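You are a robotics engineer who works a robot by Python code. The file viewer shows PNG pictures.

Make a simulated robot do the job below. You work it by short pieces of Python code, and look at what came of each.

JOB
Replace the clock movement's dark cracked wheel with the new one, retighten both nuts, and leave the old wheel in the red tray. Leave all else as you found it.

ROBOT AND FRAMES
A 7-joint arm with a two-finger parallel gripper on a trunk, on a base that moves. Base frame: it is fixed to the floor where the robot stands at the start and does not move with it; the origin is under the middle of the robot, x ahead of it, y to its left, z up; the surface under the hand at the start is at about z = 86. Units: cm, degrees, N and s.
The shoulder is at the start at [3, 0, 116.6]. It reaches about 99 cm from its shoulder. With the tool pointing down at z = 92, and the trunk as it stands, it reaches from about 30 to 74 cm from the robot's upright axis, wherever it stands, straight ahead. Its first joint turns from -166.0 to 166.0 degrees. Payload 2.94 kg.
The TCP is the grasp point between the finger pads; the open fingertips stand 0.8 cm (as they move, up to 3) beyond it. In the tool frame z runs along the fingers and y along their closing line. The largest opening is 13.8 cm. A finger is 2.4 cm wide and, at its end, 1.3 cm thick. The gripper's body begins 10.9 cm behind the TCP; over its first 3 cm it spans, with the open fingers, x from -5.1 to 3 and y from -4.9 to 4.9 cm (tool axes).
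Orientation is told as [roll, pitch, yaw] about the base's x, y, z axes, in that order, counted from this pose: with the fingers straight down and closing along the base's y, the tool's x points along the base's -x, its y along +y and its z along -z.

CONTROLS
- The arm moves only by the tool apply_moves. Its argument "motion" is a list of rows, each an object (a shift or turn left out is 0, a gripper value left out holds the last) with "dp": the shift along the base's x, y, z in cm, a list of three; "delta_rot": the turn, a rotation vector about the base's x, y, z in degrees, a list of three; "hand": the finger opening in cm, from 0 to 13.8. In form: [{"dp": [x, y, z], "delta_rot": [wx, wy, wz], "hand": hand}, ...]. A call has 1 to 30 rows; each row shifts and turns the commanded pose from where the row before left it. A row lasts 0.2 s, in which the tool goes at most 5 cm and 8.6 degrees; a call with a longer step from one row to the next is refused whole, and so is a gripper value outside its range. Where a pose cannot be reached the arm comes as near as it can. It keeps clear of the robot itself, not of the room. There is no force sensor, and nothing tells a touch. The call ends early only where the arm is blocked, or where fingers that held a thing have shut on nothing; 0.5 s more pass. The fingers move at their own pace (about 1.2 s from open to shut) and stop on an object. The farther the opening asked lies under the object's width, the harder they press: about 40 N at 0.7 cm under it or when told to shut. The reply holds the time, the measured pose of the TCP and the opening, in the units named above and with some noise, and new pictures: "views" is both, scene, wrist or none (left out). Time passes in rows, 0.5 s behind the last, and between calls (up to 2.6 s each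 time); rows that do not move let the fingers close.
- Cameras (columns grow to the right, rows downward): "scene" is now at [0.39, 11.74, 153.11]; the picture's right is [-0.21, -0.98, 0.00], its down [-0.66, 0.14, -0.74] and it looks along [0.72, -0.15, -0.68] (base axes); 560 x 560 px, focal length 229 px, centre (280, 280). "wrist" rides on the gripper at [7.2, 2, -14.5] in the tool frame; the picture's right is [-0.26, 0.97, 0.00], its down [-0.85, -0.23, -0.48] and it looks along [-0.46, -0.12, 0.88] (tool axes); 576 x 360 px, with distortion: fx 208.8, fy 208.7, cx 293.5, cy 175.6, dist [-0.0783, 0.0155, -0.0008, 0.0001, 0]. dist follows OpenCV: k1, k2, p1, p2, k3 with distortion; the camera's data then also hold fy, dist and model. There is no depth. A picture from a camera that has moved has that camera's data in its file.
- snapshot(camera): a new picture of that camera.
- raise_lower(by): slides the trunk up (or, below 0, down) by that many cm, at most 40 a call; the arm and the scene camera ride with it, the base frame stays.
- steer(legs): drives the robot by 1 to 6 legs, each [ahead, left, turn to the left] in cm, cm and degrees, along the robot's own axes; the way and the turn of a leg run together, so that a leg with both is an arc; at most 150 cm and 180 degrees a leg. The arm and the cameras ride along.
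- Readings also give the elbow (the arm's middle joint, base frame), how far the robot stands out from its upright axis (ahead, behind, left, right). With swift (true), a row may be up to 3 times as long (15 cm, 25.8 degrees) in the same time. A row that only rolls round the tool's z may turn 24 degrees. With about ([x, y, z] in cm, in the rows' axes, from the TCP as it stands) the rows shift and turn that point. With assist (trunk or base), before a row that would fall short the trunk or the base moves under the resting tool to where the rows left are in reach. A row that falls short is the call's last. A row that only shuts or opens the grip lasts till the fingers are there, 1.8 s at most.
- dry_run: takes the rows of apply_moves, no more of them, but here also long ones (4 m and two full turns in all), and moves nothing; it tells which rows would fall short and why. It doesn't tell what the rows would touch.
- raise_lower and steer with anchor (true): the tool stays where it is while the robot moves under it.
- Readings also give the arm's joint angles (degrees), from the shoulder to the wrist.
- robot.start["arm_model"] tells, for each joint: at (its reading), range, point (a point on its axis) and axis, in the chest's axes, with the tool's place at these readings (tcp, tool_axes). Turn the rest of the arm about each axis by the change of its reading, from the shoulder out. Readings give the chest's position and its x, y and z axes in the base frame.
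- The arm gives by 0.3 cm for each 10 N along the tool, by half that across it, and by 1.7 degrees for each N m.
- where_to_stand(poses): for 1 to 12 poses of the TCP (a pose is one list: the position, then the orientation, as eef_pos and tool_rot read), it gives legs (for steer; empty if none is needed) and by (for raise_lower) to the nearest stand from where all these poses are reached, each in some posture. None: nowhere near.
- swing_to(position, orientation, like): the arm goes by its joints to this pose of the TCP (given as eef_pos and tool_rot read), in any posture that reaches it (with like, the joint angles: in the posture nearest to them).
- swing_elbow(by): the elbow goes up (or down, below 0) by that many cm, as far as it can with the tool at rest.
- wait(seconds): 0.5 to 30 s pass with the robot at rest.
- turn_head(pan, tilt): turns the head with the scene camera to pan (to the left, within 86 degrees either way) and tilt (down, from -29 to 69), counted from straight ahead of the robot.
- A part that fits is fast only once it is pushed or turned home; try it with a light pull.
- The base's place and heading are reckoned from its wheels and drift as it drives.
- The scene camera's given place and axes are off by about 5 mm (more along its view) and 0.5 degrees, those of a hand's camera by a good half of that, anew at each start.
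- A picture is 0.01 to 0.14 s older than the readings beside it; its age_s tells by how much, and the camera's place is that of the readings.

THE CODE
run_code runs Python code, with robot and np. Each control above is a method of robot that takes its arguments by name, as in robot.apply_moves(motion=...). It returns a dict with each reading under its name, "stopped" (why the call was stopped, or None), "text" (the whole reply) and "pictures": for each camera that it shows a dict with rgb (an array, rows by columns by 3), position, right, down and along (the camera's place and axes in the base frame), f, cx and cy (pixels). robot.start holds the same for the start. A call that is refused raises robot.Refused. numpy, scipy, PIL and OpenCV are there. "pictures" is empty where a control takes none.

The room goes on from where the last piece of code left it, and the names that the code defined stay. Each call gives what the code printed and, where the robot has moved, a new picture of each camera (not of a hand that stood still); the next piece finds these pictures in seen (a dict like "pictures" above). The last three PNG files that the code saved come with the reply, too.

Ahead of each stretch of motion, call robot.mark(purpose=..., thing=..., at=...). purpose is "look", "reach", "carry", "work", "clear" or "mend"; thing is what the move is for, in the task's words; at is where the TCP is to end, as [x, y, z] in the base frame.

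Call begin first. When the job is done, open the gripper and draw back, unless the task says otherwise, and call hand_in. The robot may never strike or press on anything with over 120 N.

Request:
begin()

```text
The code runs in /workdir/runs/start0.
clock: 0.0
eef_pos: [46.13, -7.82, 103.14]
tool_rot: [-0.1, 0.0, 0.0]
width: 13.8
joint angles: [6.8, 18.3, -4.0, 110.7, 1.6, 51.0, -11.6]
elbow: [17.37, -2.1, 149.75]
trunk travel left (down, up): [-38.6, 6.7]
robot x, y, heading: [0.07, -0.14, 0.2]
stands out: [51.3, 28.3, 28.3, 28.3]
chest position: [0.09, 0.01, 116.65]
chest axes: [[1.0, 0.0, 0.0], [0.0, 1.0, 0.0], [0.0, 0.0, 1.0]]
head pan, tilt: [-11.9, 42.6]
at 0 s; pictures: scene, wrist
```

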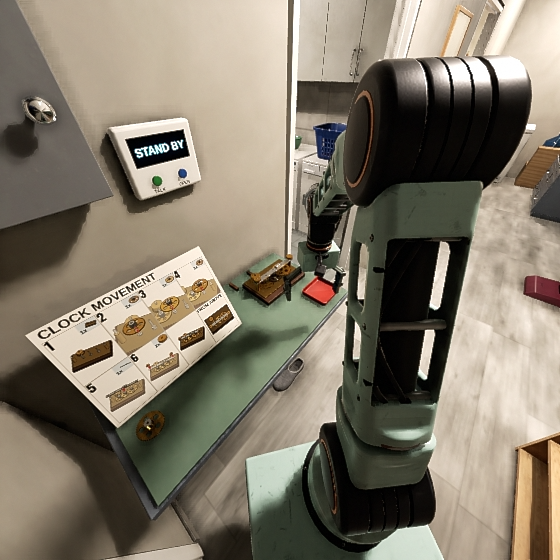

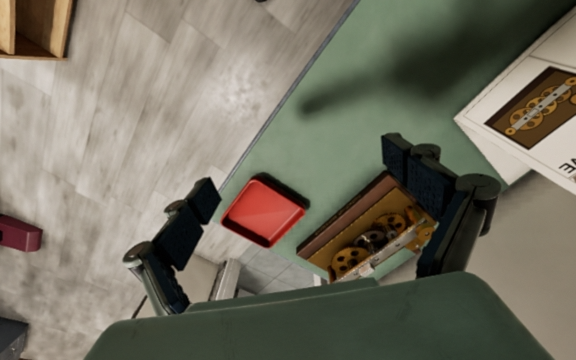

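```python
from PIL import Image
import cv2, json
print(robot.start.keys())
print(robot.start['text'])
print(robot.start['arm_model'])
for k,p in robot.start['pictures'].items():
    print(k,{a:b for a,b in p.items() if a!='rgb'})
def crop(p,box,s,name):
    im=Image.fromarray(p['rgb'] if isinstance(p,dict) else p).crop(box)
    im=im.resize((int(im.width*s),int(im.height*s)),Image.LANCZOS); im.save(name)
sc=robot.start['pictures']['scene']
crop(sc,(10,230,260,450),4.5,'a.png')
crop(sc,(215,220,365,330),8,'b.png')
crop(robot.start['pictures']['wrist'],(200,20,576,330),3.2,'c.png')
```

```text
dict_keys(['stopped', 'text', 'clock', 'eef_pos', 'tool_rot', 'width', 'joint angles', 'elbow', 'trunk travel left (down, up)', 'robot x, y, heading', 'stands out', 'chest position', 'chest axes', 'head pan, tilt', 'pictures', 'arm_model'])
clock: 0.0
eef_pos: [46.13, -7.82, 103.14]
tool_rot: [-0.1, 0.0, 0.0]
width: 13.8
joint angles: [6.8, 18.3, -4.0, 110.7, 1.6, 51.0, -11.6]
elbow: [17.37, -2.1, 149.75]
trunk travel left (down, up): [-38.6, 6.7]
robot x, y, heading: [0.07, -0.14, 0.2]
stands out: [51.3, 28.3, 28.3, 28.3]
chest position: [0.09, 0.01, 116.65]
chest axes: [[1.0, 0.0, 0.0], [0.0, 1.0, 0.0], [0.0, 0.0, 1.0]]
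head pan, tilt: [-11.9, 42.6]
{'at': [6.79, 18.35, -4.0, 110.71, 1.62, 51.0, -11.62], 'range': [[-164.0, 164.0], [-84.0, 118.0], [-147.0, 147.0], [2.0, 147.0], [-164.0, 164.0], [-115.0, 115.0], [-172.0, 172.0]], 'point': [[3.0, 0.0, -14.0], [3.0, 0.0, 0.0], [6.38, -0.4, 10.25], [17.44, -1.96, 33.1], [28.09, -4.05, 28.7], [46.21, -7.77, 13.72], [46.21, -7.77, 6.72]], 'axis': [[0.0, 0.0, -1.0], [0.1183, 0.993, 0.0], [0.3126, -0.0372, 0.9492], [0.1838, 0.9827, -0.022], [0.7612, -0.1564, -0.6294], [0.2013, 0.9795, 0.0], [-0.0001, 0.0, -1.0]], 'slides': [False, False, False, False, False, False, False], 'tcp': [46.21, -7.77, -13.48], 'tool_axes': [[-1.0, -0.0001, 0.0001], [-0.0001, 1.0, 0.0], [-0.0001, 0.0, -1.0]]}
scene {'position': array([  0.39,  11.74, 153.11]), 'right': array([-0.2061, -0.9785,  0.    ]), 'down': array([-0.6627,  0.1396, -0.7358]), 'along': array([ 0.72  , -0.1517, -0.6772]), 'f': 229.0, 'cx': 280.0, 'cy': 280.0, 'age_s': 0.037}
wrist {'position': array([ 38.96,  -5.81, 117.55]), 'right': array([ 2.621e-01,  9.650e-01, -9.000e-04]), 'down': array([ 0.8491, -0.2301,  0.4754]), 'along': array([ 0.4586, -0.1253, -0.8797]), 'f': 208.8, 'cx': 293.5, 'cy': 175.6, 'fy': 208.7, 'dist': array([-0.0783,  0.0155, -0.0008,  0.0001,  0.    ]), 'model': 'radial', 'age_s': 0.018}
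at 0 s; pictures: a.png, b.png, c.png
```

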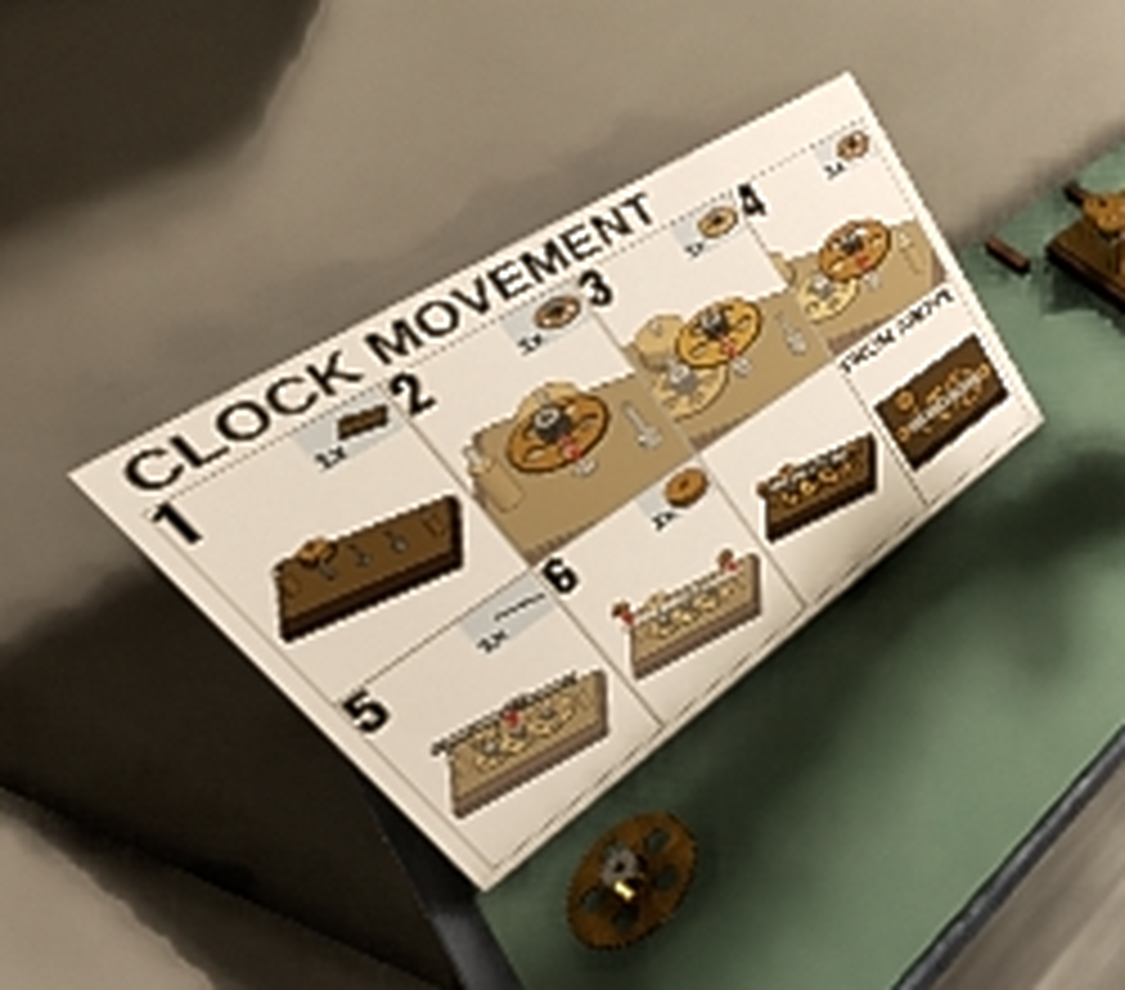

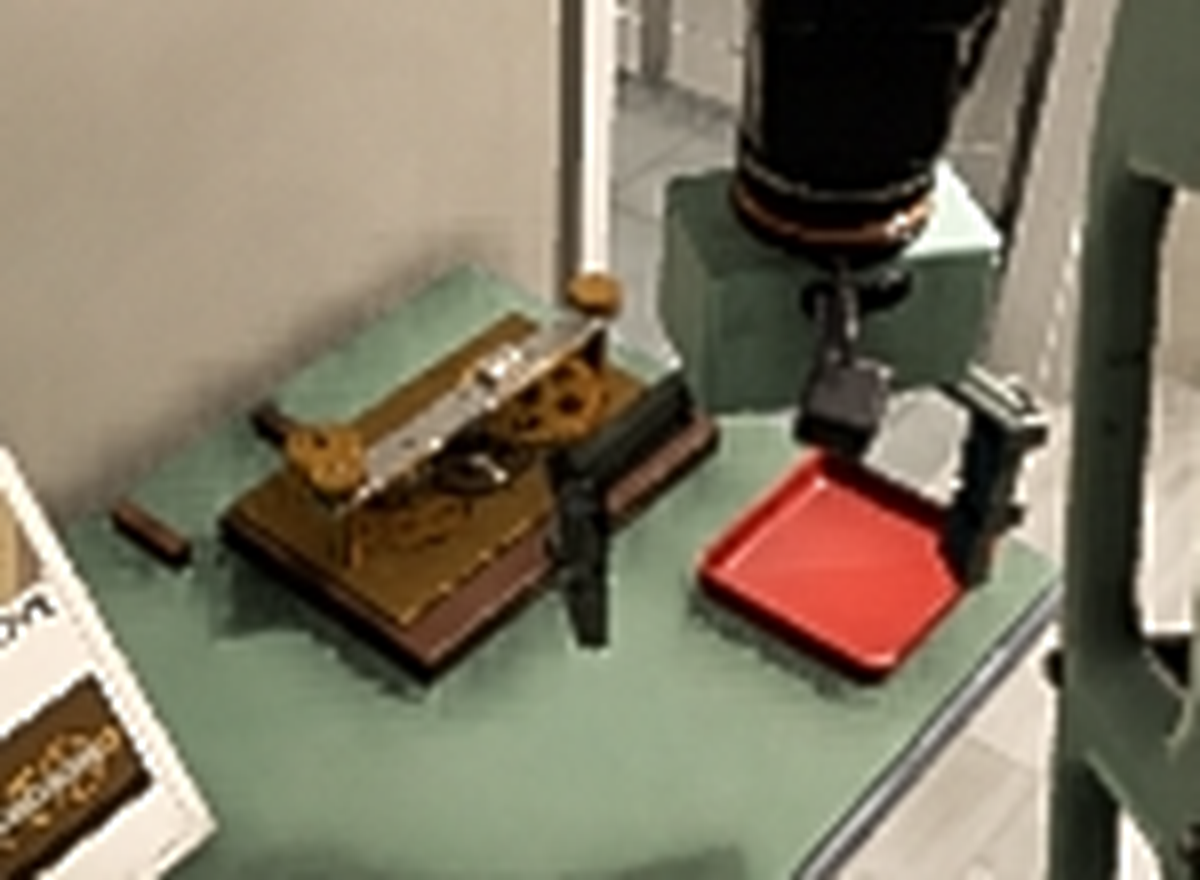

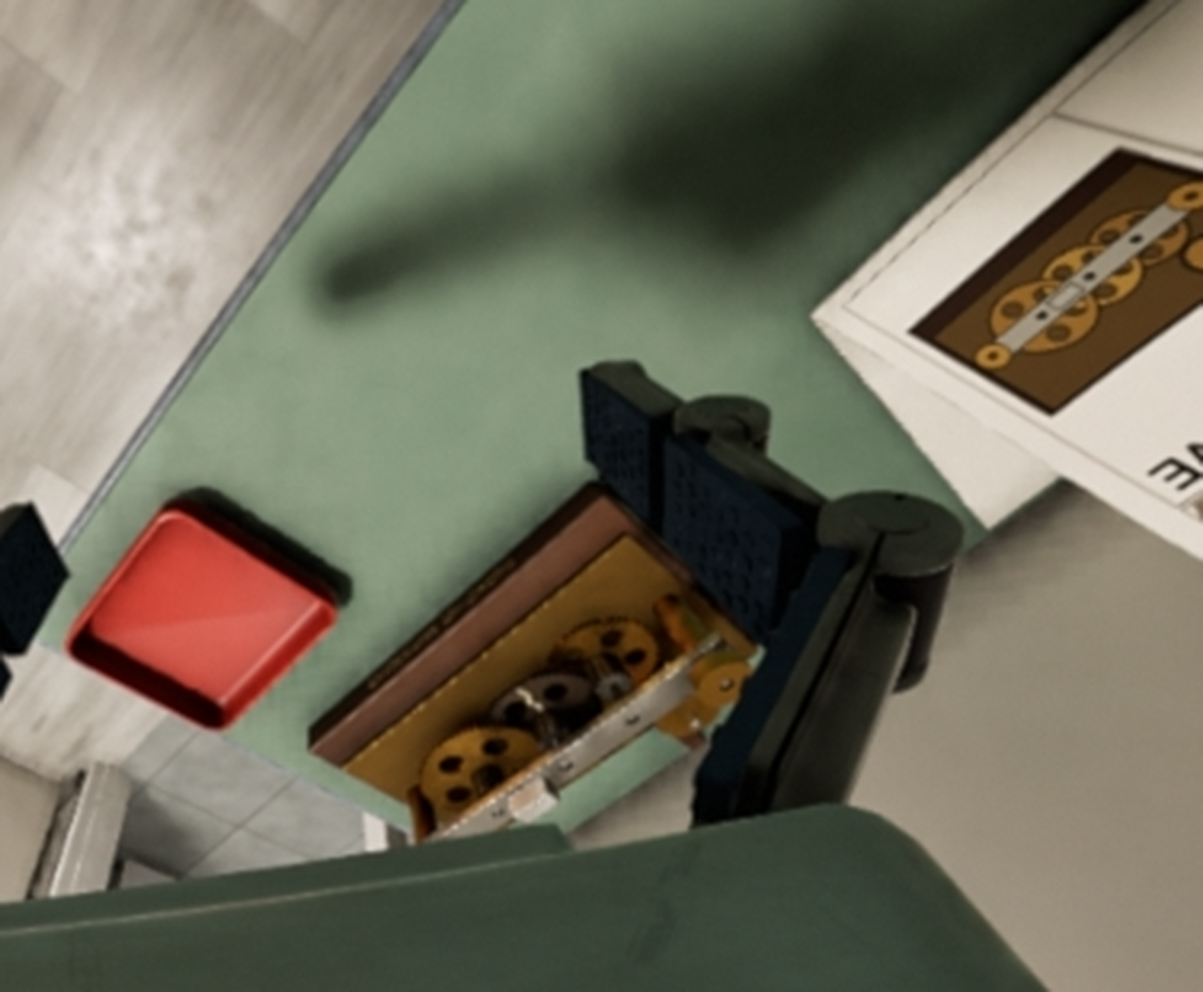

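```python
from scipy.spatial.transform import Rotation as R
def proj(p,X):
    X=np.asarray(X,float); d=X-p['position']
    z=d@p['along']; x=d@p['right']/z; y=d@p['down']/z
    if 'dist' in p:
        k1,k2,p1,p2,k3=p['dist']; r2=x*x+y*y; g=1+k1*r2+k2*r2**2+k3*r2**3
        x,y=x*g+2*p1*x*y+p2*(r2+2*x*x), y*g+p1*(r2+2*y*y)+2*p2*x*y
    return np.stack([p['f']*x+p['cx'],p.get('fy',p['f'])*y+p['cy']],-1)
def ray(p,uv):
    u,v=uv; x=(u-p['cx'])/p['f']; y=(v-p['cy'])/p.get('fy',p['f'])
    if 'dist' in p:
        k1,k2,p1,p2,k3=p['dist']; x0,y0=x,y
        for i in range(30):
            r2=x*x+y*y; g=1+k1*r2+k2*r2**2+k3*r2**3
            x,y=(x0-2*p1*x*y-p2*(r2+2*x*x))/g,(y0-p1*(r2+2*y*y)-2*p2*x*y)/g
    d=p['along']+x*p['right']+y*p['down']; return d/np.linalg.norm(d)
def onz(p,uv,z):
    d=ray(p,uv); return p['position']+d*(z-p['position'][2])/d[2]
def tri(obs):
    A=np.zeros((3,3));b=np.zeros(3)
    for p,uv in obs:
        d=ray(p,uv);M=np.eye(3)-np.outer(d,d);A+=M;b+=M@p['position']
    X=np.linalg.solve(A,b)
    return X,[np.round(proj(p,X)-uv,1) for p,uv in obs]
def ortho(p,z,x0,x1,y0,y1,s,name=None,grid=5):
    # picture: up = +x, left = +y
    xs=np.arange(x1,x0,-1/s); ys=np.arange(y1,y0,-1/s)
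    X,Y=np.meshgrid(xs,ys,indexing='ij')
    P=np.stack([X,Y,np.full_like(X,z)],-1)
    uv=proj(p,P).astype(np.float32)
    im=cv2.remap(np.ascontiguousarray(p['rgb']),uv[...,0],uv[...,1],cv2.INTER_CUBIC)
    if grid:
        for x in np.arange(np.ceil(x0/grid)*grid,x1,grid):
            r=int(round((x1-x)*s)); im[r,::4]=(255,255,0); cv2.putText(im,'%g'%x,(2,r-2),0,0.4,(0,255,255),1)
        for y in np.arange(np.ceil(y0/grid)*grid,y1,grid):
            c=min(int(round((y1-y)*s)),im.shape[1]-1); im[::4,c]=(255,255,0); cv2.putText(im,'%g'%y,(c+2,12),0,0.4,(0,255,255),1)
    if name: Image.fromarray(im).save(name)
    return im
np.set_printoptions(precision=2,suppress=True)
sc=robot.start['pictures']['scene']; wr=robot.start['pictures']['wrist']
ortho(sc,86,-9,90,-31,80,10,'a.png',10)
ortho(wr,86,21,90,-31,50,12,'b.png',10)
S=lambda u,v:(215+u/8-.5,220+v/8-.5)
W=lambda u,v:(200+u/3.2-.5,20+v/3.2-.5)
print('base corner',tri([(sc,S(430,660)),(wr,W(603,492))]))
print('base corner',tri([(sc,S(715,425)),(wr,W(312,752))]))
print('nut',tri([(sc,S(338,468)),(wr,W(727,686))]))
print('tab',tri([(sc,S(497,362)),(wr,W(535,805))]))
print('card',tri([(sc,S(215,830)),(wr,W(812,316))]))
print('tray',tri([(sc,S(880,672)),(wr,W(175,507))]))
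print('new wheel',onz(sc,(150,426),86.3))
```

```text
base corner (array([56.86,  4.27, 89.75]), [array([0., 0.]), array([0.1, 0.1])])
base corner (array([ 73.19, -14.37,  87.13]), [array([ 0. , -0.2]), array([ 0. , -0.4])])
nut (array([64.3 ,  7.15, 95.92]), [array([-0. , -0.5]), array([-0.3, -1.2])])
tab (array([71.54, -1.88, 94.97]), [array([ 0.1, -0.2]), array([ 0.1, -0.6])])
card (array([51.18, 15.03, 87.66]), [array([-0.4, -0.6]), array([-1.3, -1.3])])
tray (array([ 52.77, -16.17,  88.69]), [array([-0.3,  0. ]), array([-0.7,  0.1])])
new wheel [24.55 40.46 86.3 ]
at 0 s; pictures: a.png, b.png
```

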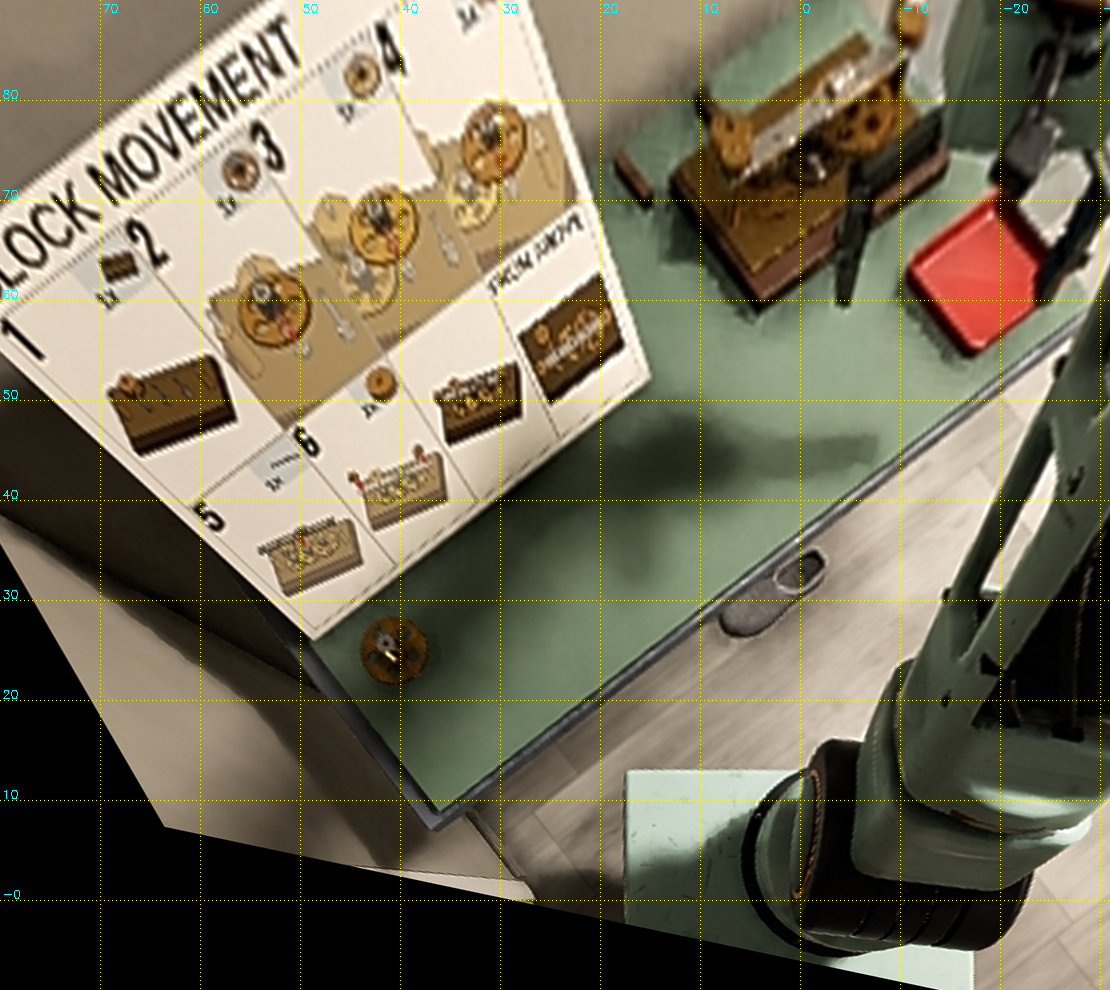

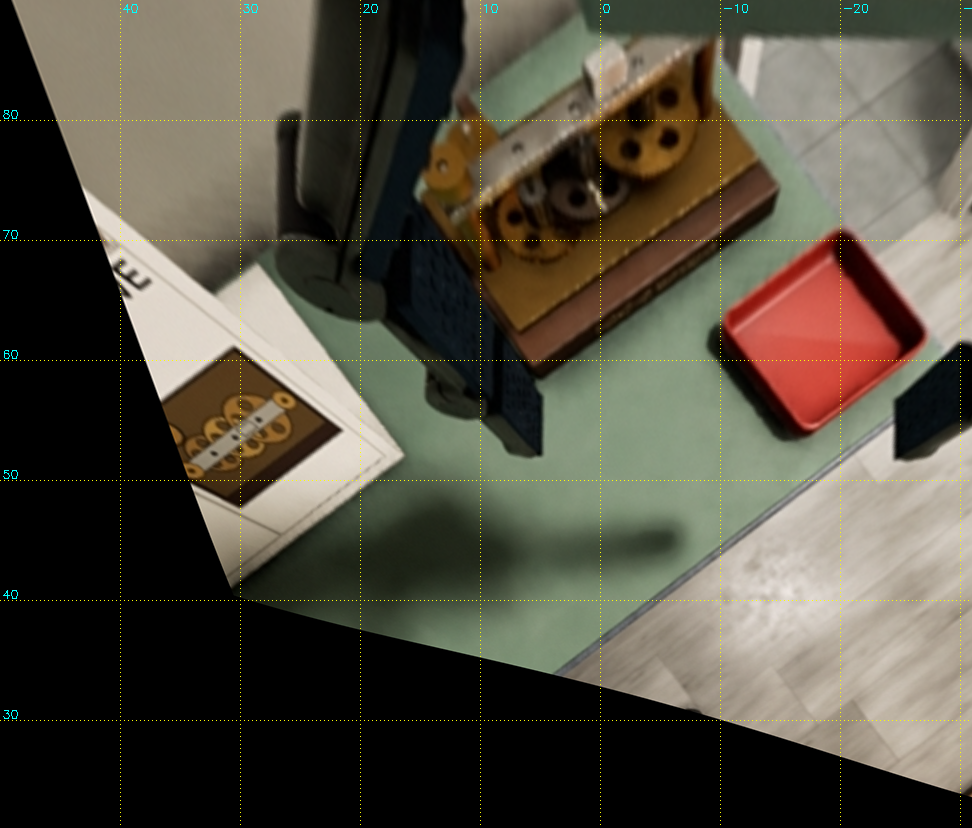

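```python
ortho(sc,0,-9,130,-110,80,5,'a.png',20)
e1=onz(sc,(157,508),86); e2=onz(sc,(345,295),86)
print(e1,e2,np.degrees(np.arctan2(*(e2-e1)[1::-1])))
e1=onz(wr,W(450,0),86); e2=onz(wr,W(70,545),86)
print(e1,e2,np.degrees(np.arctan2(*(e2-e1)[1::-1])))
r=robot.where_to_stand(poses=[[64,7,98,0,0,36],[77,-9,98,0,0,36],[77,-9,108,0,0,36],[24.5,40.5,90,0,0,36],[62,-18,92,0,0,36],[76,12,92,0,0,36],[76,12,104,0,0,36]])
print(r['text'])
crop(sc,(0,0,300,330),3.5,'b.png')
```

```text
[ 8.53 36.15 86.  ] [ 57.57 -27.14  86.  ] -52.22870687603923
[35.33  1.25 86.  ] [ 54.82 -23.62  86.  ] -51.902513762275774
legs: [[22.5, -15.0, 0.0]]
by: 0.0
at 0 s; pictures: scene, wrist, a.png, b.png
```

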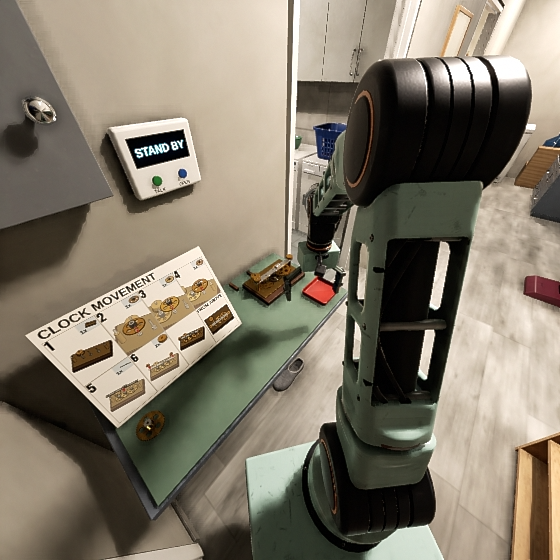

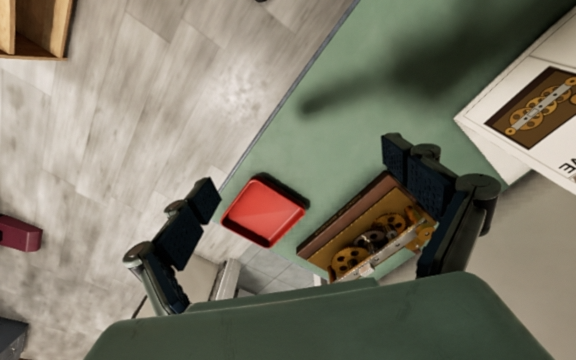

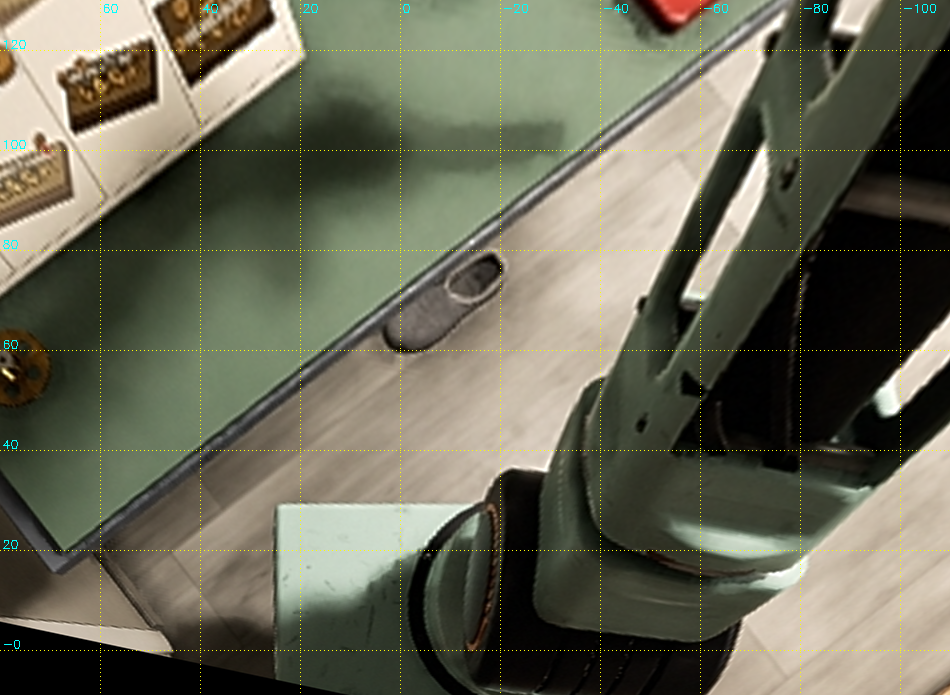

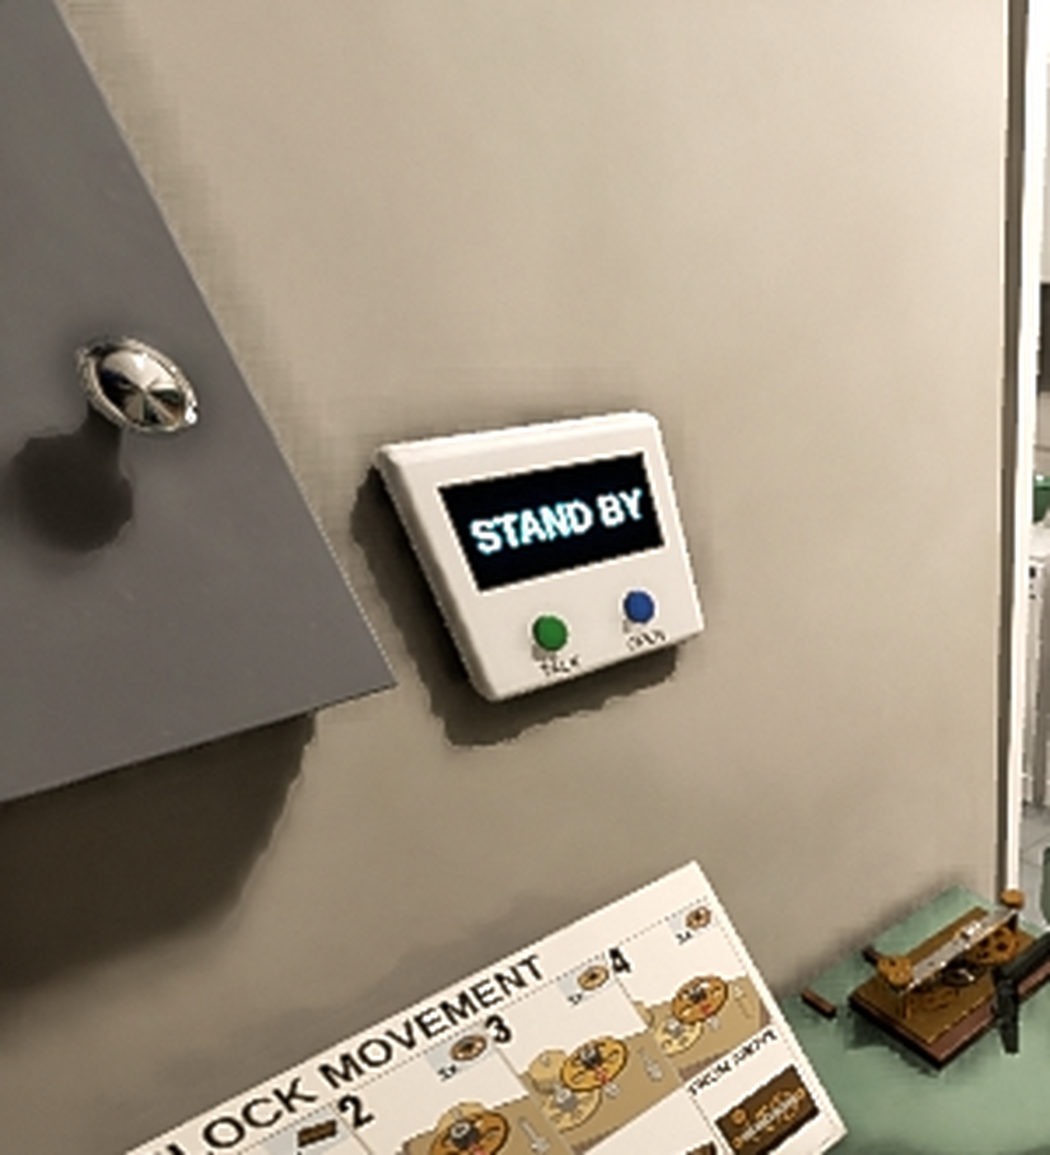

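```python
robot.mark(purpose="reach",thing="clock movement",at=[56,3.3,103.1])
r=robot.steer(legs=[[8.0,-23.1,38.0]])
print(r['text'])
```

```text
clock: 2.6
eef_pos: [56.36, 2.9, 103.29]
tool_rot: [0.1, 0.0, 37.6]
width: 13.8
joint angles: [6.8, 18.4, -4.0, 110.7, 1.6, 51.0, -11.6]
elbow: [30.25, -10.02, 149.62]
trunk travel left (down, up): [-38.6, 6.7]
robot x, y, heading: [15.23, -19.12, 37.6]
stands out: [51.3, 28.3, 28.3, 28.3]
chest position: [14.99, -19.15, 116.63]
chest axes: [[0.7914, 0.6113, 0.0003], [-0.6113, 0.7914, -0.0002], [-0.0003, -0.0001, 1.0]]
head pan, tilt: [-11.9, 42.6]
at 3 s; pictures: scene, wrist
```

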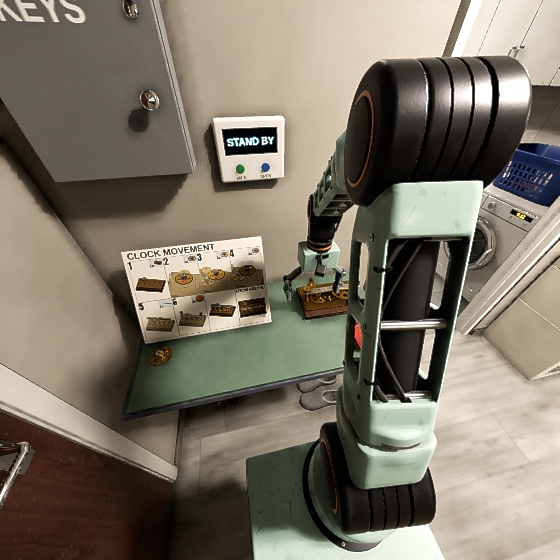

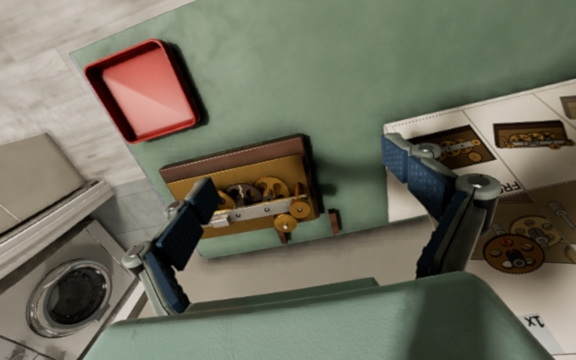

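```python
def snap(cam='wrist',n=4):
    ps=[]; rs=[]
    for i in range(n):
        r=robot.snapshot(camera=cam); ps.append(r['pictures'][cam]); rs.append(r)
    p=dict(ps[0])
    p['rgb']=np.clip(np.mean([q['rgb'].astype(float) for q in ps],0)+.5,0,255).astype(np.uint8)
    for k in ['position','right','down','along']: p[k]=np.mean([q[k] for q in ps],0)
    p['rs']=rs
    return p
w1=snap(); s1=snap('scene')
print(w1['rs'][0].keys(), w1['rs'][0]['text'])
for r in w1['rs']: print(r['pictures']['wrist']['position'],r['pictures']['wrist']['along']*100)
def zoom(p,box,s,name,gamma=1.0,tick=10,pts=None):
    rgb=p['rgb']
    if gamma!=1: rgb=(255*(rgb/255.)**gamma).astype(np.uint8)
    im=np.array(Image.fromarray(rgb).crop(box).resize((int((box[2]-box[0])*s),int((box[3]-box[1])*s)),Image.BICUBIC))
    for u in range(-(-box[0]//tick)*tick,box[2],tick):
        c=int((u-box[0]+.5)*s); im[:8,c]=(0,255,255); cv2.putText(im,str(u),(c-10,20),0,0.38,(0,255,255),1)
    for v in range(-(-box[1]//tick)*tick,box[3],tick):
        c=int((v-box[1]+.5)*s); im[c,:8]=(0,255,255); cv2.putText(im,str(v),(10,c+4),0,0.38,(0,255,255),1)
    if pts is not None:
        for X,col in pts:
            for uv in proj(p,np.atleast_2d(X)):
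                cv2.circle(im,(int(round((uv[0]-box[0]+.5)*s)),int(round((uv[1]-box[1]+.5)*s))),1,col,-1)
    if name: Image.fromarray(im).save(name)
    return im
zoom(w1,(150,120,360,260),6,'a.png',0.7)
zoom(s1,(110,220,370,380),5,'b.png',0.8)
zoom(w1,(400,80,576,300),5,'c.png',0.7)
```

```text
dict_keys(['stopped', 'text', 'taken', 'pictures']) taken
[ 49.45   0.01 117.65] [ 43.96  18.3  -87.93]
[ 49.45   0.01 117.65] [ 43.96  18.3  -87.93]
[ 49.45   0.01 117.65] [ 43.96  18.3  -87.93]
[ 49.45   0.01 117.65] [ 43.96  18.3  -87.93]
at 3 s; pictures: a.png, b.png, c.png
```

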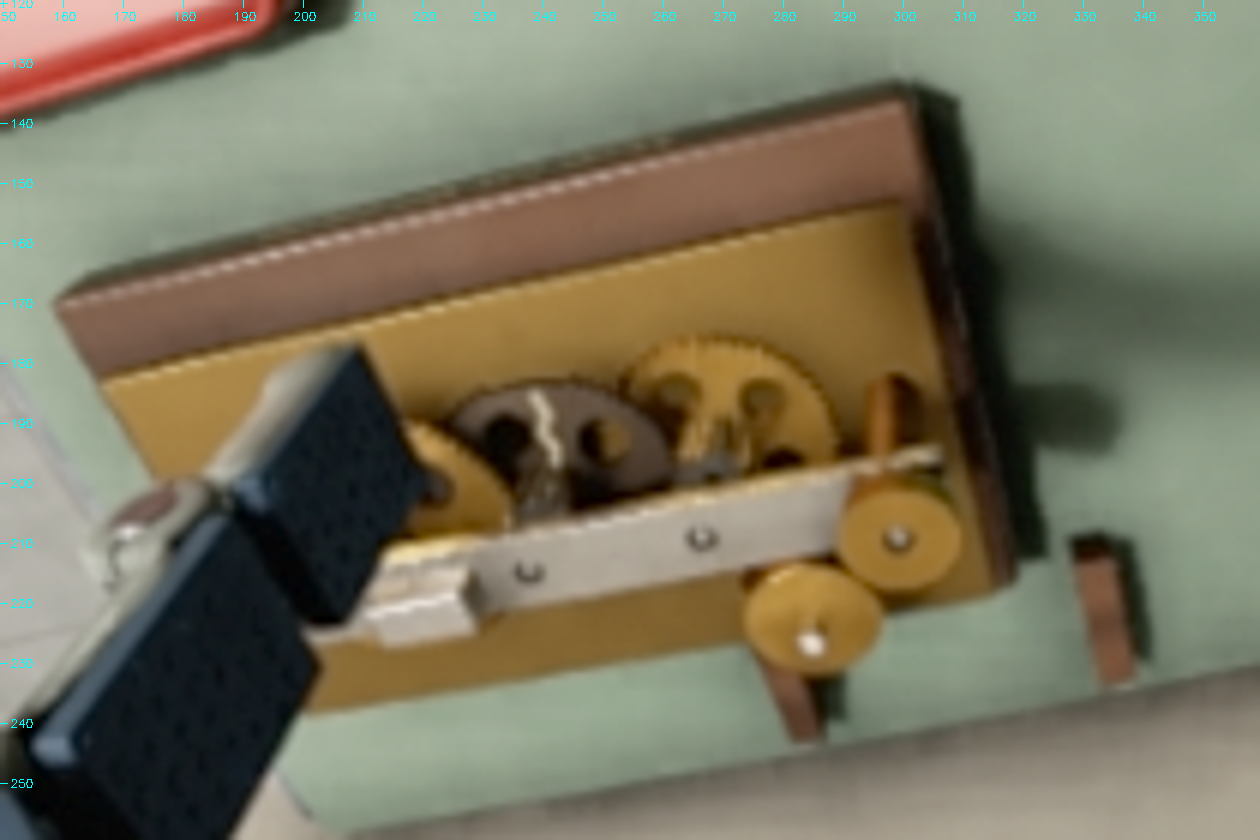

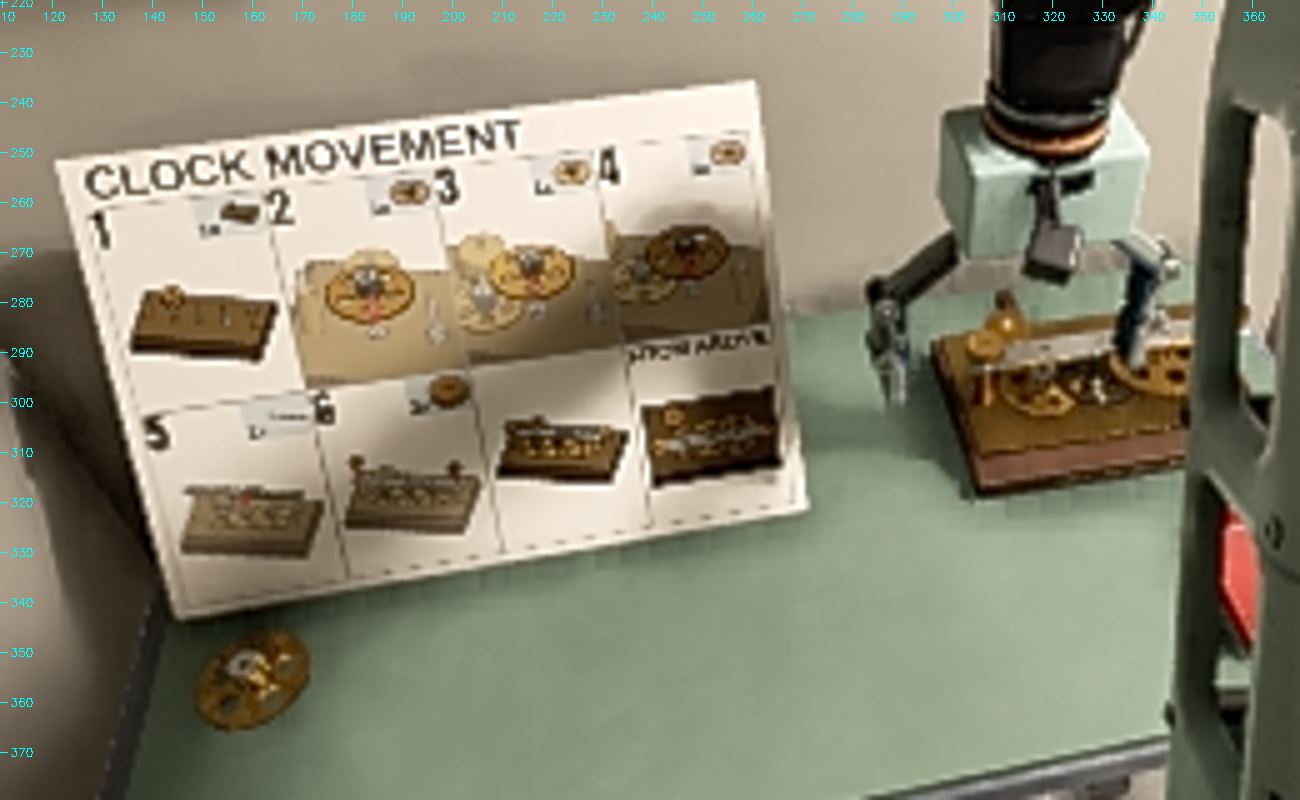

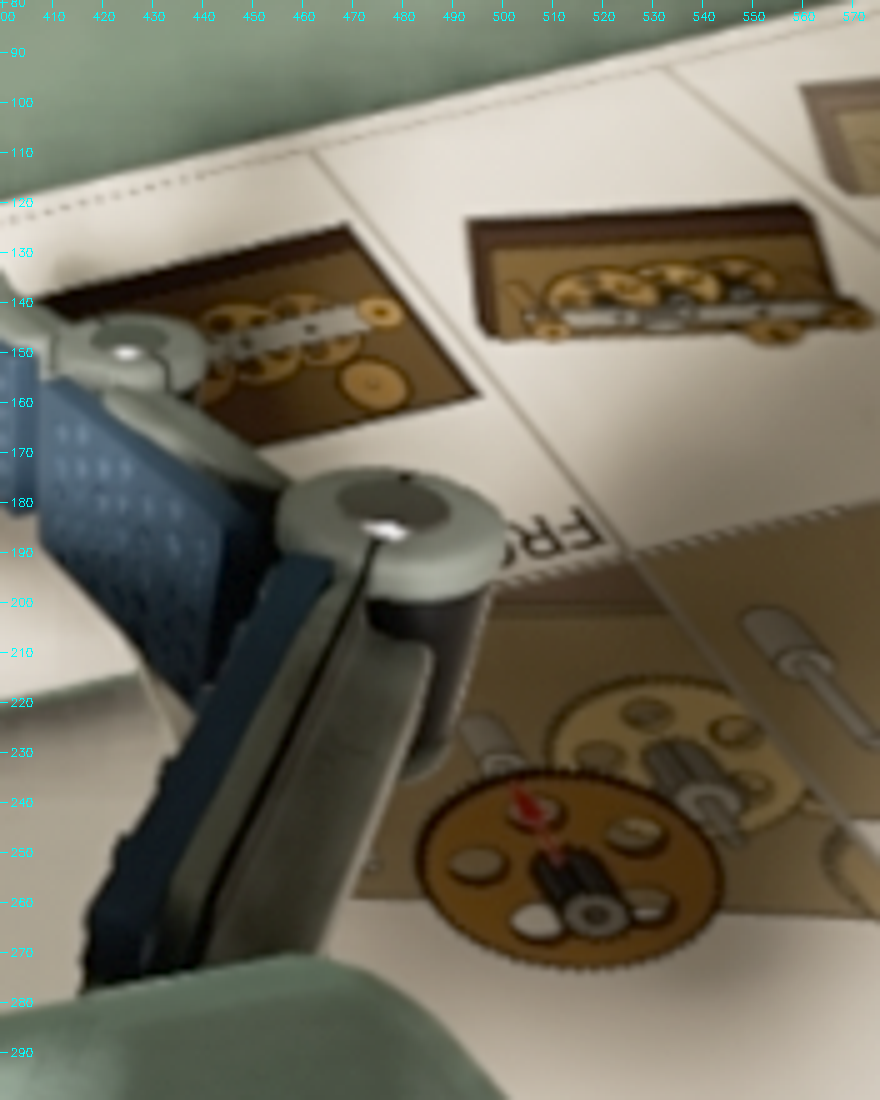

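```python
print('nut top',tri([(w1,(299,209.3)),(wr,W(727,686)),(s1,(306.3,288)),(sc,S(338,468))]))
print('nut top',tri([(w1,(299,209.3)),(wr,W(727,686))]))
print('nut top',tri([(w1,(299,209.3)),(s1,(306.3,288))]))
print('knob top',tri([(w1,(284.6,226.3)),(wr,W(695,727))]))
print('knob ctr',tri([(w1,(284.8,222.5)),(s1,(310.5,284.5))]))
print('p1',tri([(w1,(266.5,209.2)),(wr,W(632,720))]))
print('p2',tri([(w1,(237.7,214.6)),(wr,W(565,764))]))
print('basec',tri([(w1,(300.3,136)),(wr,W(603,492)),(s1,(304.5,315)),(sc,S(430,660))]))
print('basec',tri([(w1,(300.3,136)),(wr,W(603,492))]))
print('basec2',tri([(w1,(158.7,169.5)),(wr,W(312,752))]))
print('card',tri([(sc,S(215,830)),(wr,W(812,316)),(s1,(270.7,321)),(w1,(383.5,124.5))]))
print('card top r',tri([(sc,(198.5,245.5)),(s1,(260.3,235.7))]))
print('card top l',tri([(sc,(24.5,334.5)),(s1,(120.5,251.7))]))
print('card bot l',tri([(sc,(117,427.5)),(s1,(144.5,343.5))]))
print('wheel',tri([(sc,(147.5,422)),(s1,(158.7,352.7))]))
print('cab',tri([(sc,(113,196)),(s1,(195,174))]))
print('cabknob',tri([(sc,(39,110)),(s1,(149,100))]))
print('intercom',tri([(sc,(182,173)),(s1,(265,167))]))
print('rest',onz(w1,(331,213),87.2),onz(w1,(336,233),87.2),onz(w1,(284,243),87.2))
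print('back edge',onz(w1,(355,231),86),onz(w1,(210,257),86))
zoom(wr,(290,160,450,290),8,'a.png',0.6)
zoom(s1,(275,260,365,325),14,'b.png',0.7)
```

```text
nut top (array([64.63,  7.18, 95.72]), [array([ 0.6, -0.8]), array([-1. , -0.6]), array([-0.1, -0. ]), array([-0.2, -0.6])])
nut top (array([64.61,  7.16, 95.92]), [array([ 0.5, -0.1]), array([-0.4,  0.3])])
nut top (array([65.13,  7.32, 95.22]), [array([-0.1, -0. ]), array([-0., -0.])])
knob top (array([70.36,  7.26, 93.24]), [array([ 0.2, -0. ]), array([-0.1,  0.1])])
knob ctr (array([70.4 ,  7.31, 92.37]), [array([0.4, 0.2]), array([0.2, 0.1])])
p1 (array([67.44,  3.47, 94.34]), [array([ 0.4, -0.1]), array([-0.2,  0.2])])
p2 (array([70.16,  0.02, 94.07]), [array([ 0.7, -0.2]), array([-0.3,  0.5])])
basec (array([57.19,  4.38, 89.7 ]), [array([ 0.8, -0.5]), array([0.7, 1.6]), array([0.3, 1.2]), array([-0.4, -0.5])])
basec (array([57.52,  4.53, 88.77]), [array([ 0.7, -0.1]), array([-0.5,  0.4])])
basec2 (array([ 70.19, -13.65,  89.96]), [array([ 0.4, -0.2]), array([-0.2,  0.3])])
card (array([51.4 , 15.06, 87.59]), [array([-0.5, -1. ]), array([-1.5, -0. ]), array([-0.6,  0.3]), array([-0.4, -1.2])])
card top r (array([ 63.47,  24.14, 113.22]), [array([-0.1, -0.3]), array([-0. ,  0.3])])
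card top l (array([ 38.04,  57.95, 112.73]), [array([-0.2, -0.4]), array([-0. ,  0.3])])
card bot l (array([25.92, 48.5 , 86.54]), [array([-0.1, -0.4]), array([-0.1,  0.3])])
wheel (array([25.17, 40.64, 87.86]), [array([-0.1, -0.5]), array([-0.1,  0.4])])
cab (array([ 53.58,  36.14, 133.63]), [array([0.1, 0.1]), array([-0. , -0.1])])
cabknob (array([ 47.47,  37.26, 148.78]), [array([0.1, 0.1]), array([-0. , -0.1])])
intercom (array([ 68.21,  23.99, 132.92]), [array([-0. , -0.2]), array([-0. ,  0.2])])
rest [69.28 15.76 87.2 ] [73.36 19.02 87.2 ] [79.81 10.54 87.2 ]
back edge [72.36 23.15 86.  ] [91.8  -2.79 86.  ]
at 3 s; pictures: a.png, b.png
```

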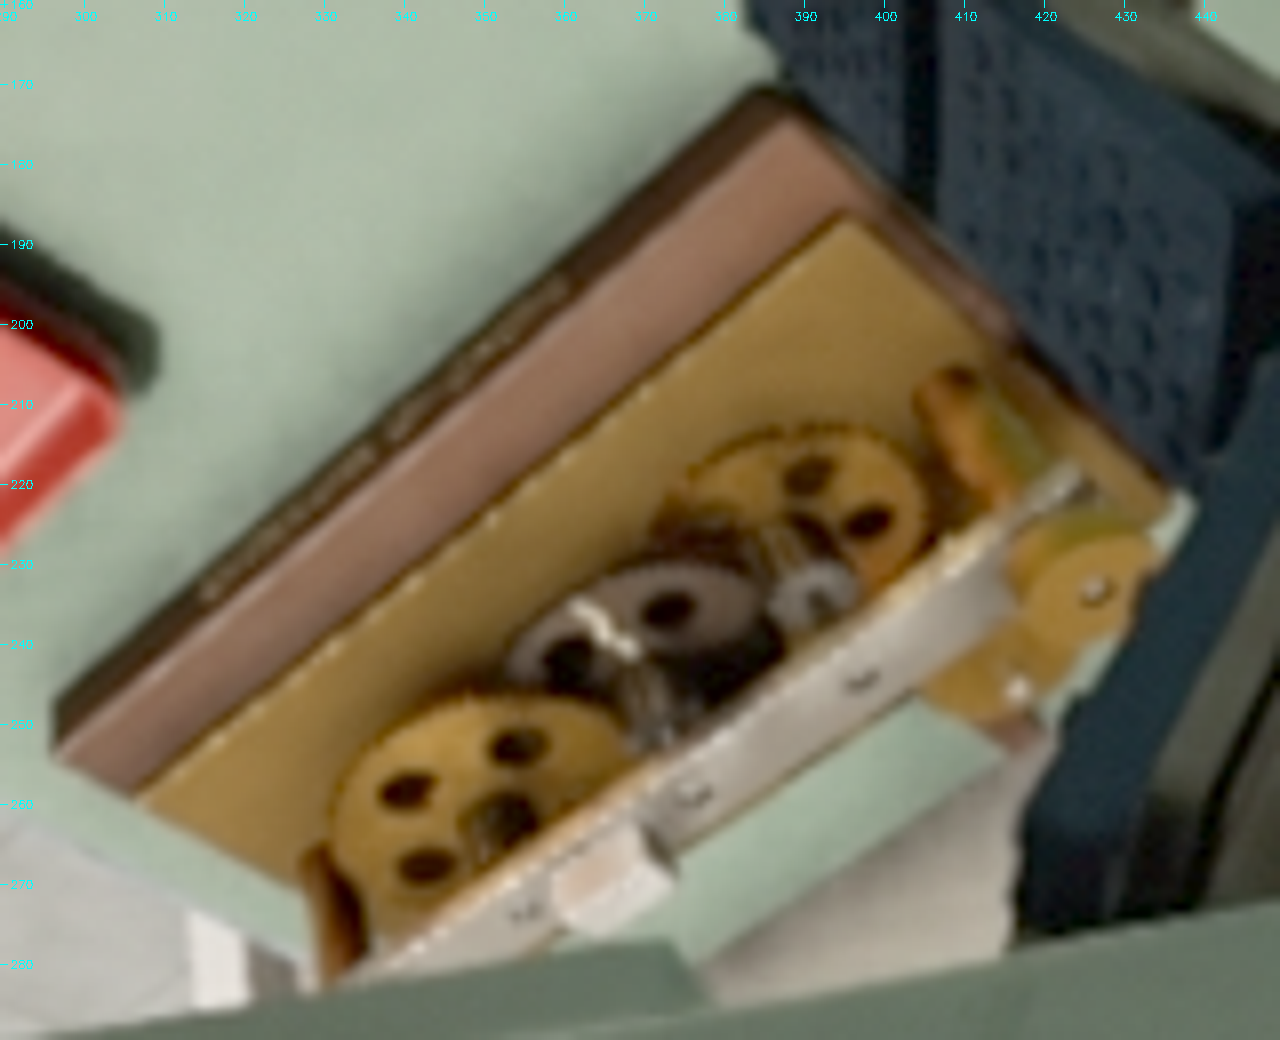

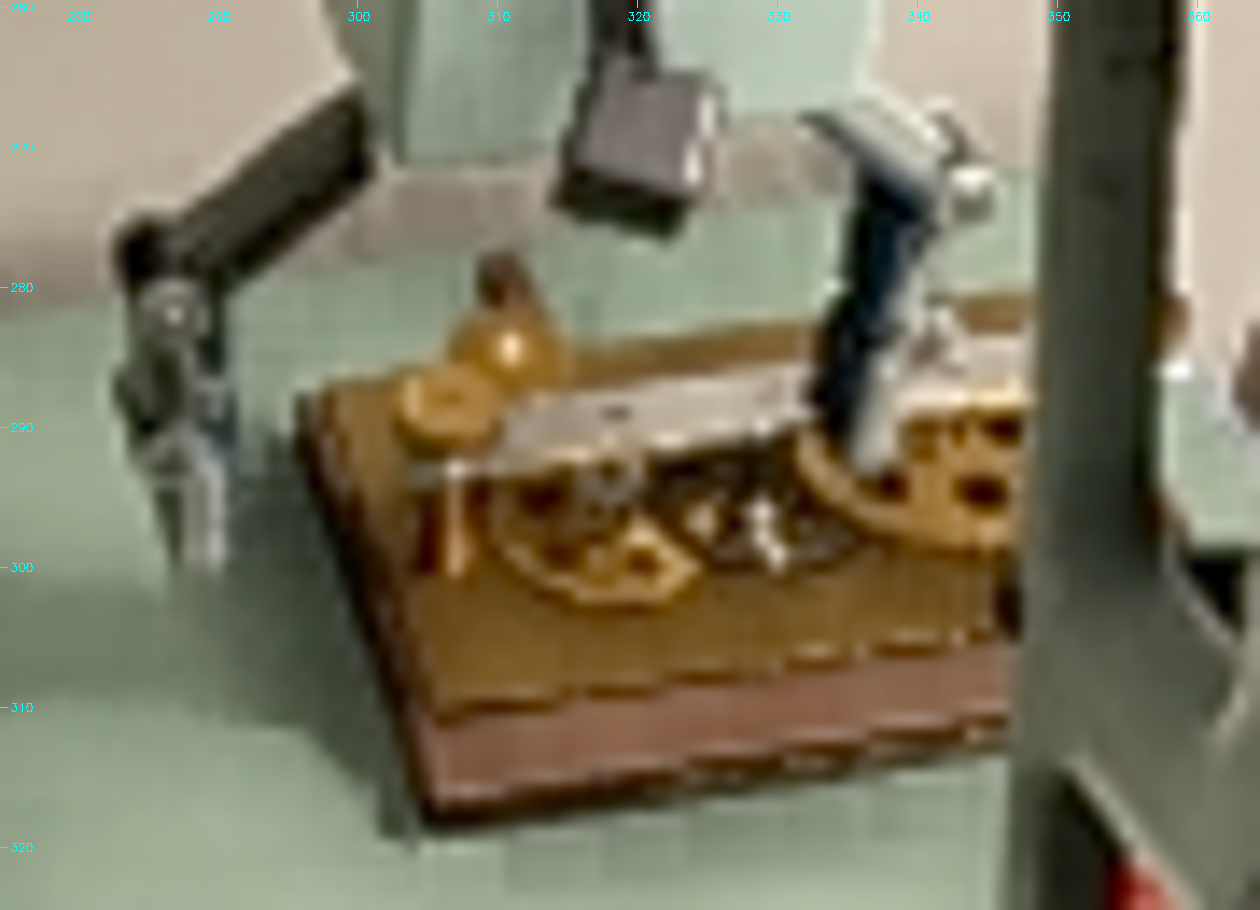

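```python
cmd=dict(p=np.array([56.36,2.9,103.2]),yaw=37.6,hand=13.8)
LOG=[]; V={}
def send(rows,name=None,views='both',**kw):
    r=robot.apply_moves(motion=rows,views=views,**kw)
    for w in rows:
        cmd['p']=cmd['p']+np.array(w.get('dp',[0,0,0])); cmd['yaw']+=w.get('delta_rot',[0,0,0])[2]
        if 'hand' in w: cmd['hand']=w['hand']
    e=dict(cp=cmd['p'].copy(),cyaw=cmd['yaw'],hand=cmd['hand'],r=r,name=name); LOG.append(e)
    if name and 'wrist' in r['pictures']:
        p=dict(r['pictures']['wrist']); q=snap('wrist',4); p['rgb']=q['rgb']; p['pos2']=q['position']; p['e']=e; V[name]=p
    print(name,'cmd',cmd['p'],round(cmd['yaw'],1),'| read',r['eef_pos'],r['tool_rot'],'w',r['width'],'j',r['joint angles'],'t',r['clock'],'STOPPED '+r['text'] if r['stopped'] else '')
    return r
def seg(p0,y0,p1,y1,hand=None,step=4.0,rot=8.4):
    p0=np.array(p0,float);p1=np.array(p1,float)
    n=int(max(1,np.ceil(np.linalg.norm(p1-p0)/step-1e-6),np.ceil(abs(y1-y0)/rot-1e-6)))
    rows=[{'dp':[float(x) for x in (p1-p0)/n],'delta_rot':[0,0,float((y1-y0)/n)]} for i in range(n)]
    if hand is not None: rows[0]['hand']=float(hand)
    return rows
def path(wps):
    # wps: (pos, yaw or None, dict(hand,step,rot))
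    p,y=cmd['p'],cmd['yaw']; rows=[]
    for w in wps:
        y1=y if w[1] is None else w[1]
        rows+=seg(p,y,w[0],y1,**(w[2] if len(w)>2 else {})); p,y=np.array(w[0],float),y1
    return rows
def go(pos,yaw=None,name=None,**kw): return send(path([(pos,yaw,kw)]),name)
robot.mark(purpose="reach",thing="first nut",at=[64.8,7.2,101.5])
try:
    r=go([61,5.3,103],-20,'a1',hand=4.5,rot=15); ROT=20
except robot.Refused as ex:
    print(ex); ROT=8.4
    r=go([61,5.3,103],-20,'a1',hand=4.5)
if not r['stopped']: r=go([63.8,6.7,102.5],-80,'a2',rot=ROT)
if not r['stopped']: r=go([64.8,7.2,101.5],-135,'a3',rot=ROT)
print(r['text'])
for k in V: print(k,V[k]['position'],V[k]['pos2'])
for k,n in zip(['a1','a2','a3'],'abc'): zoom(V[k],(150,40,450,300),4,n+'.png',0.7)
```

```text
row 1 steps farther than a row can; nothing moved
a1 cmd [ 61.    5.3 103. ] -20.0 | read [61.02, 5.26, 103.06] [0.0, 0.0, -20.3] w 4.45 j [-1.2, 26.1, -14.7, 99.9, 7.9, 55.0, 41.3] t 4.5 
a2 cmd [ 63.8   6.7 102.5] -80.0 | read [63.81, 6.79, 102.54] [0.1, 0.4, -80.1] w 4.45 j [-9.2, 32.5, -26.9, 93.3, 16.9, 58.1, 94.7] t 6.6 
a3 cmd [ 64.8   7.2 101.5] -135.0 | read [64.9, 7.15, 101.4] [-0.2, 0.1, -135.1] w 4.45 j [-16.2, 38.0, -38.3, 90.9, 26.4, 60.3, 143.3] t 8.4 
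clock: 8.4
eef_pos: [64.9, 7.15, 101.4]
tool_rot: [-0.2, 0.1, -135.1]
width: 4.45
joint angles: [-16.2, 38.0, -38.3, 90.9, 26.4, 60.3, 143.3]
elbow: [33.51, 0.62, 143.12]
joints allow a turn about the tool's z of: [50.0, -360.0]
trunk travel left (down, up): [-38.6, 6.7]
robot x, y, heading: [15.24, -19.13, 37.6]
stands out: [65.3, 28.3, 28.3, 28.3]
chest position: [15.03, -19.15, 116.63]
chest axes: [[0.7913, 0.6114, -0.0001], [-0.6114, 0.7913, -0.0001], [0.0, 0.0001, 1.0]]
head pan, tilt: [-11.9, 42.6]
a1 [ 54.96   9.53 117.46] [ 54.96   9.53 117.46]
a2 [ 64.42  13.94 117.05] [ 64.42  13.94 117.05]
a3 [ 71.36  10.74 115.82] [ 71.36  10.74 115.82]
at 8 s; pictures: scene, wrist, a.png, b.png, c.png
```

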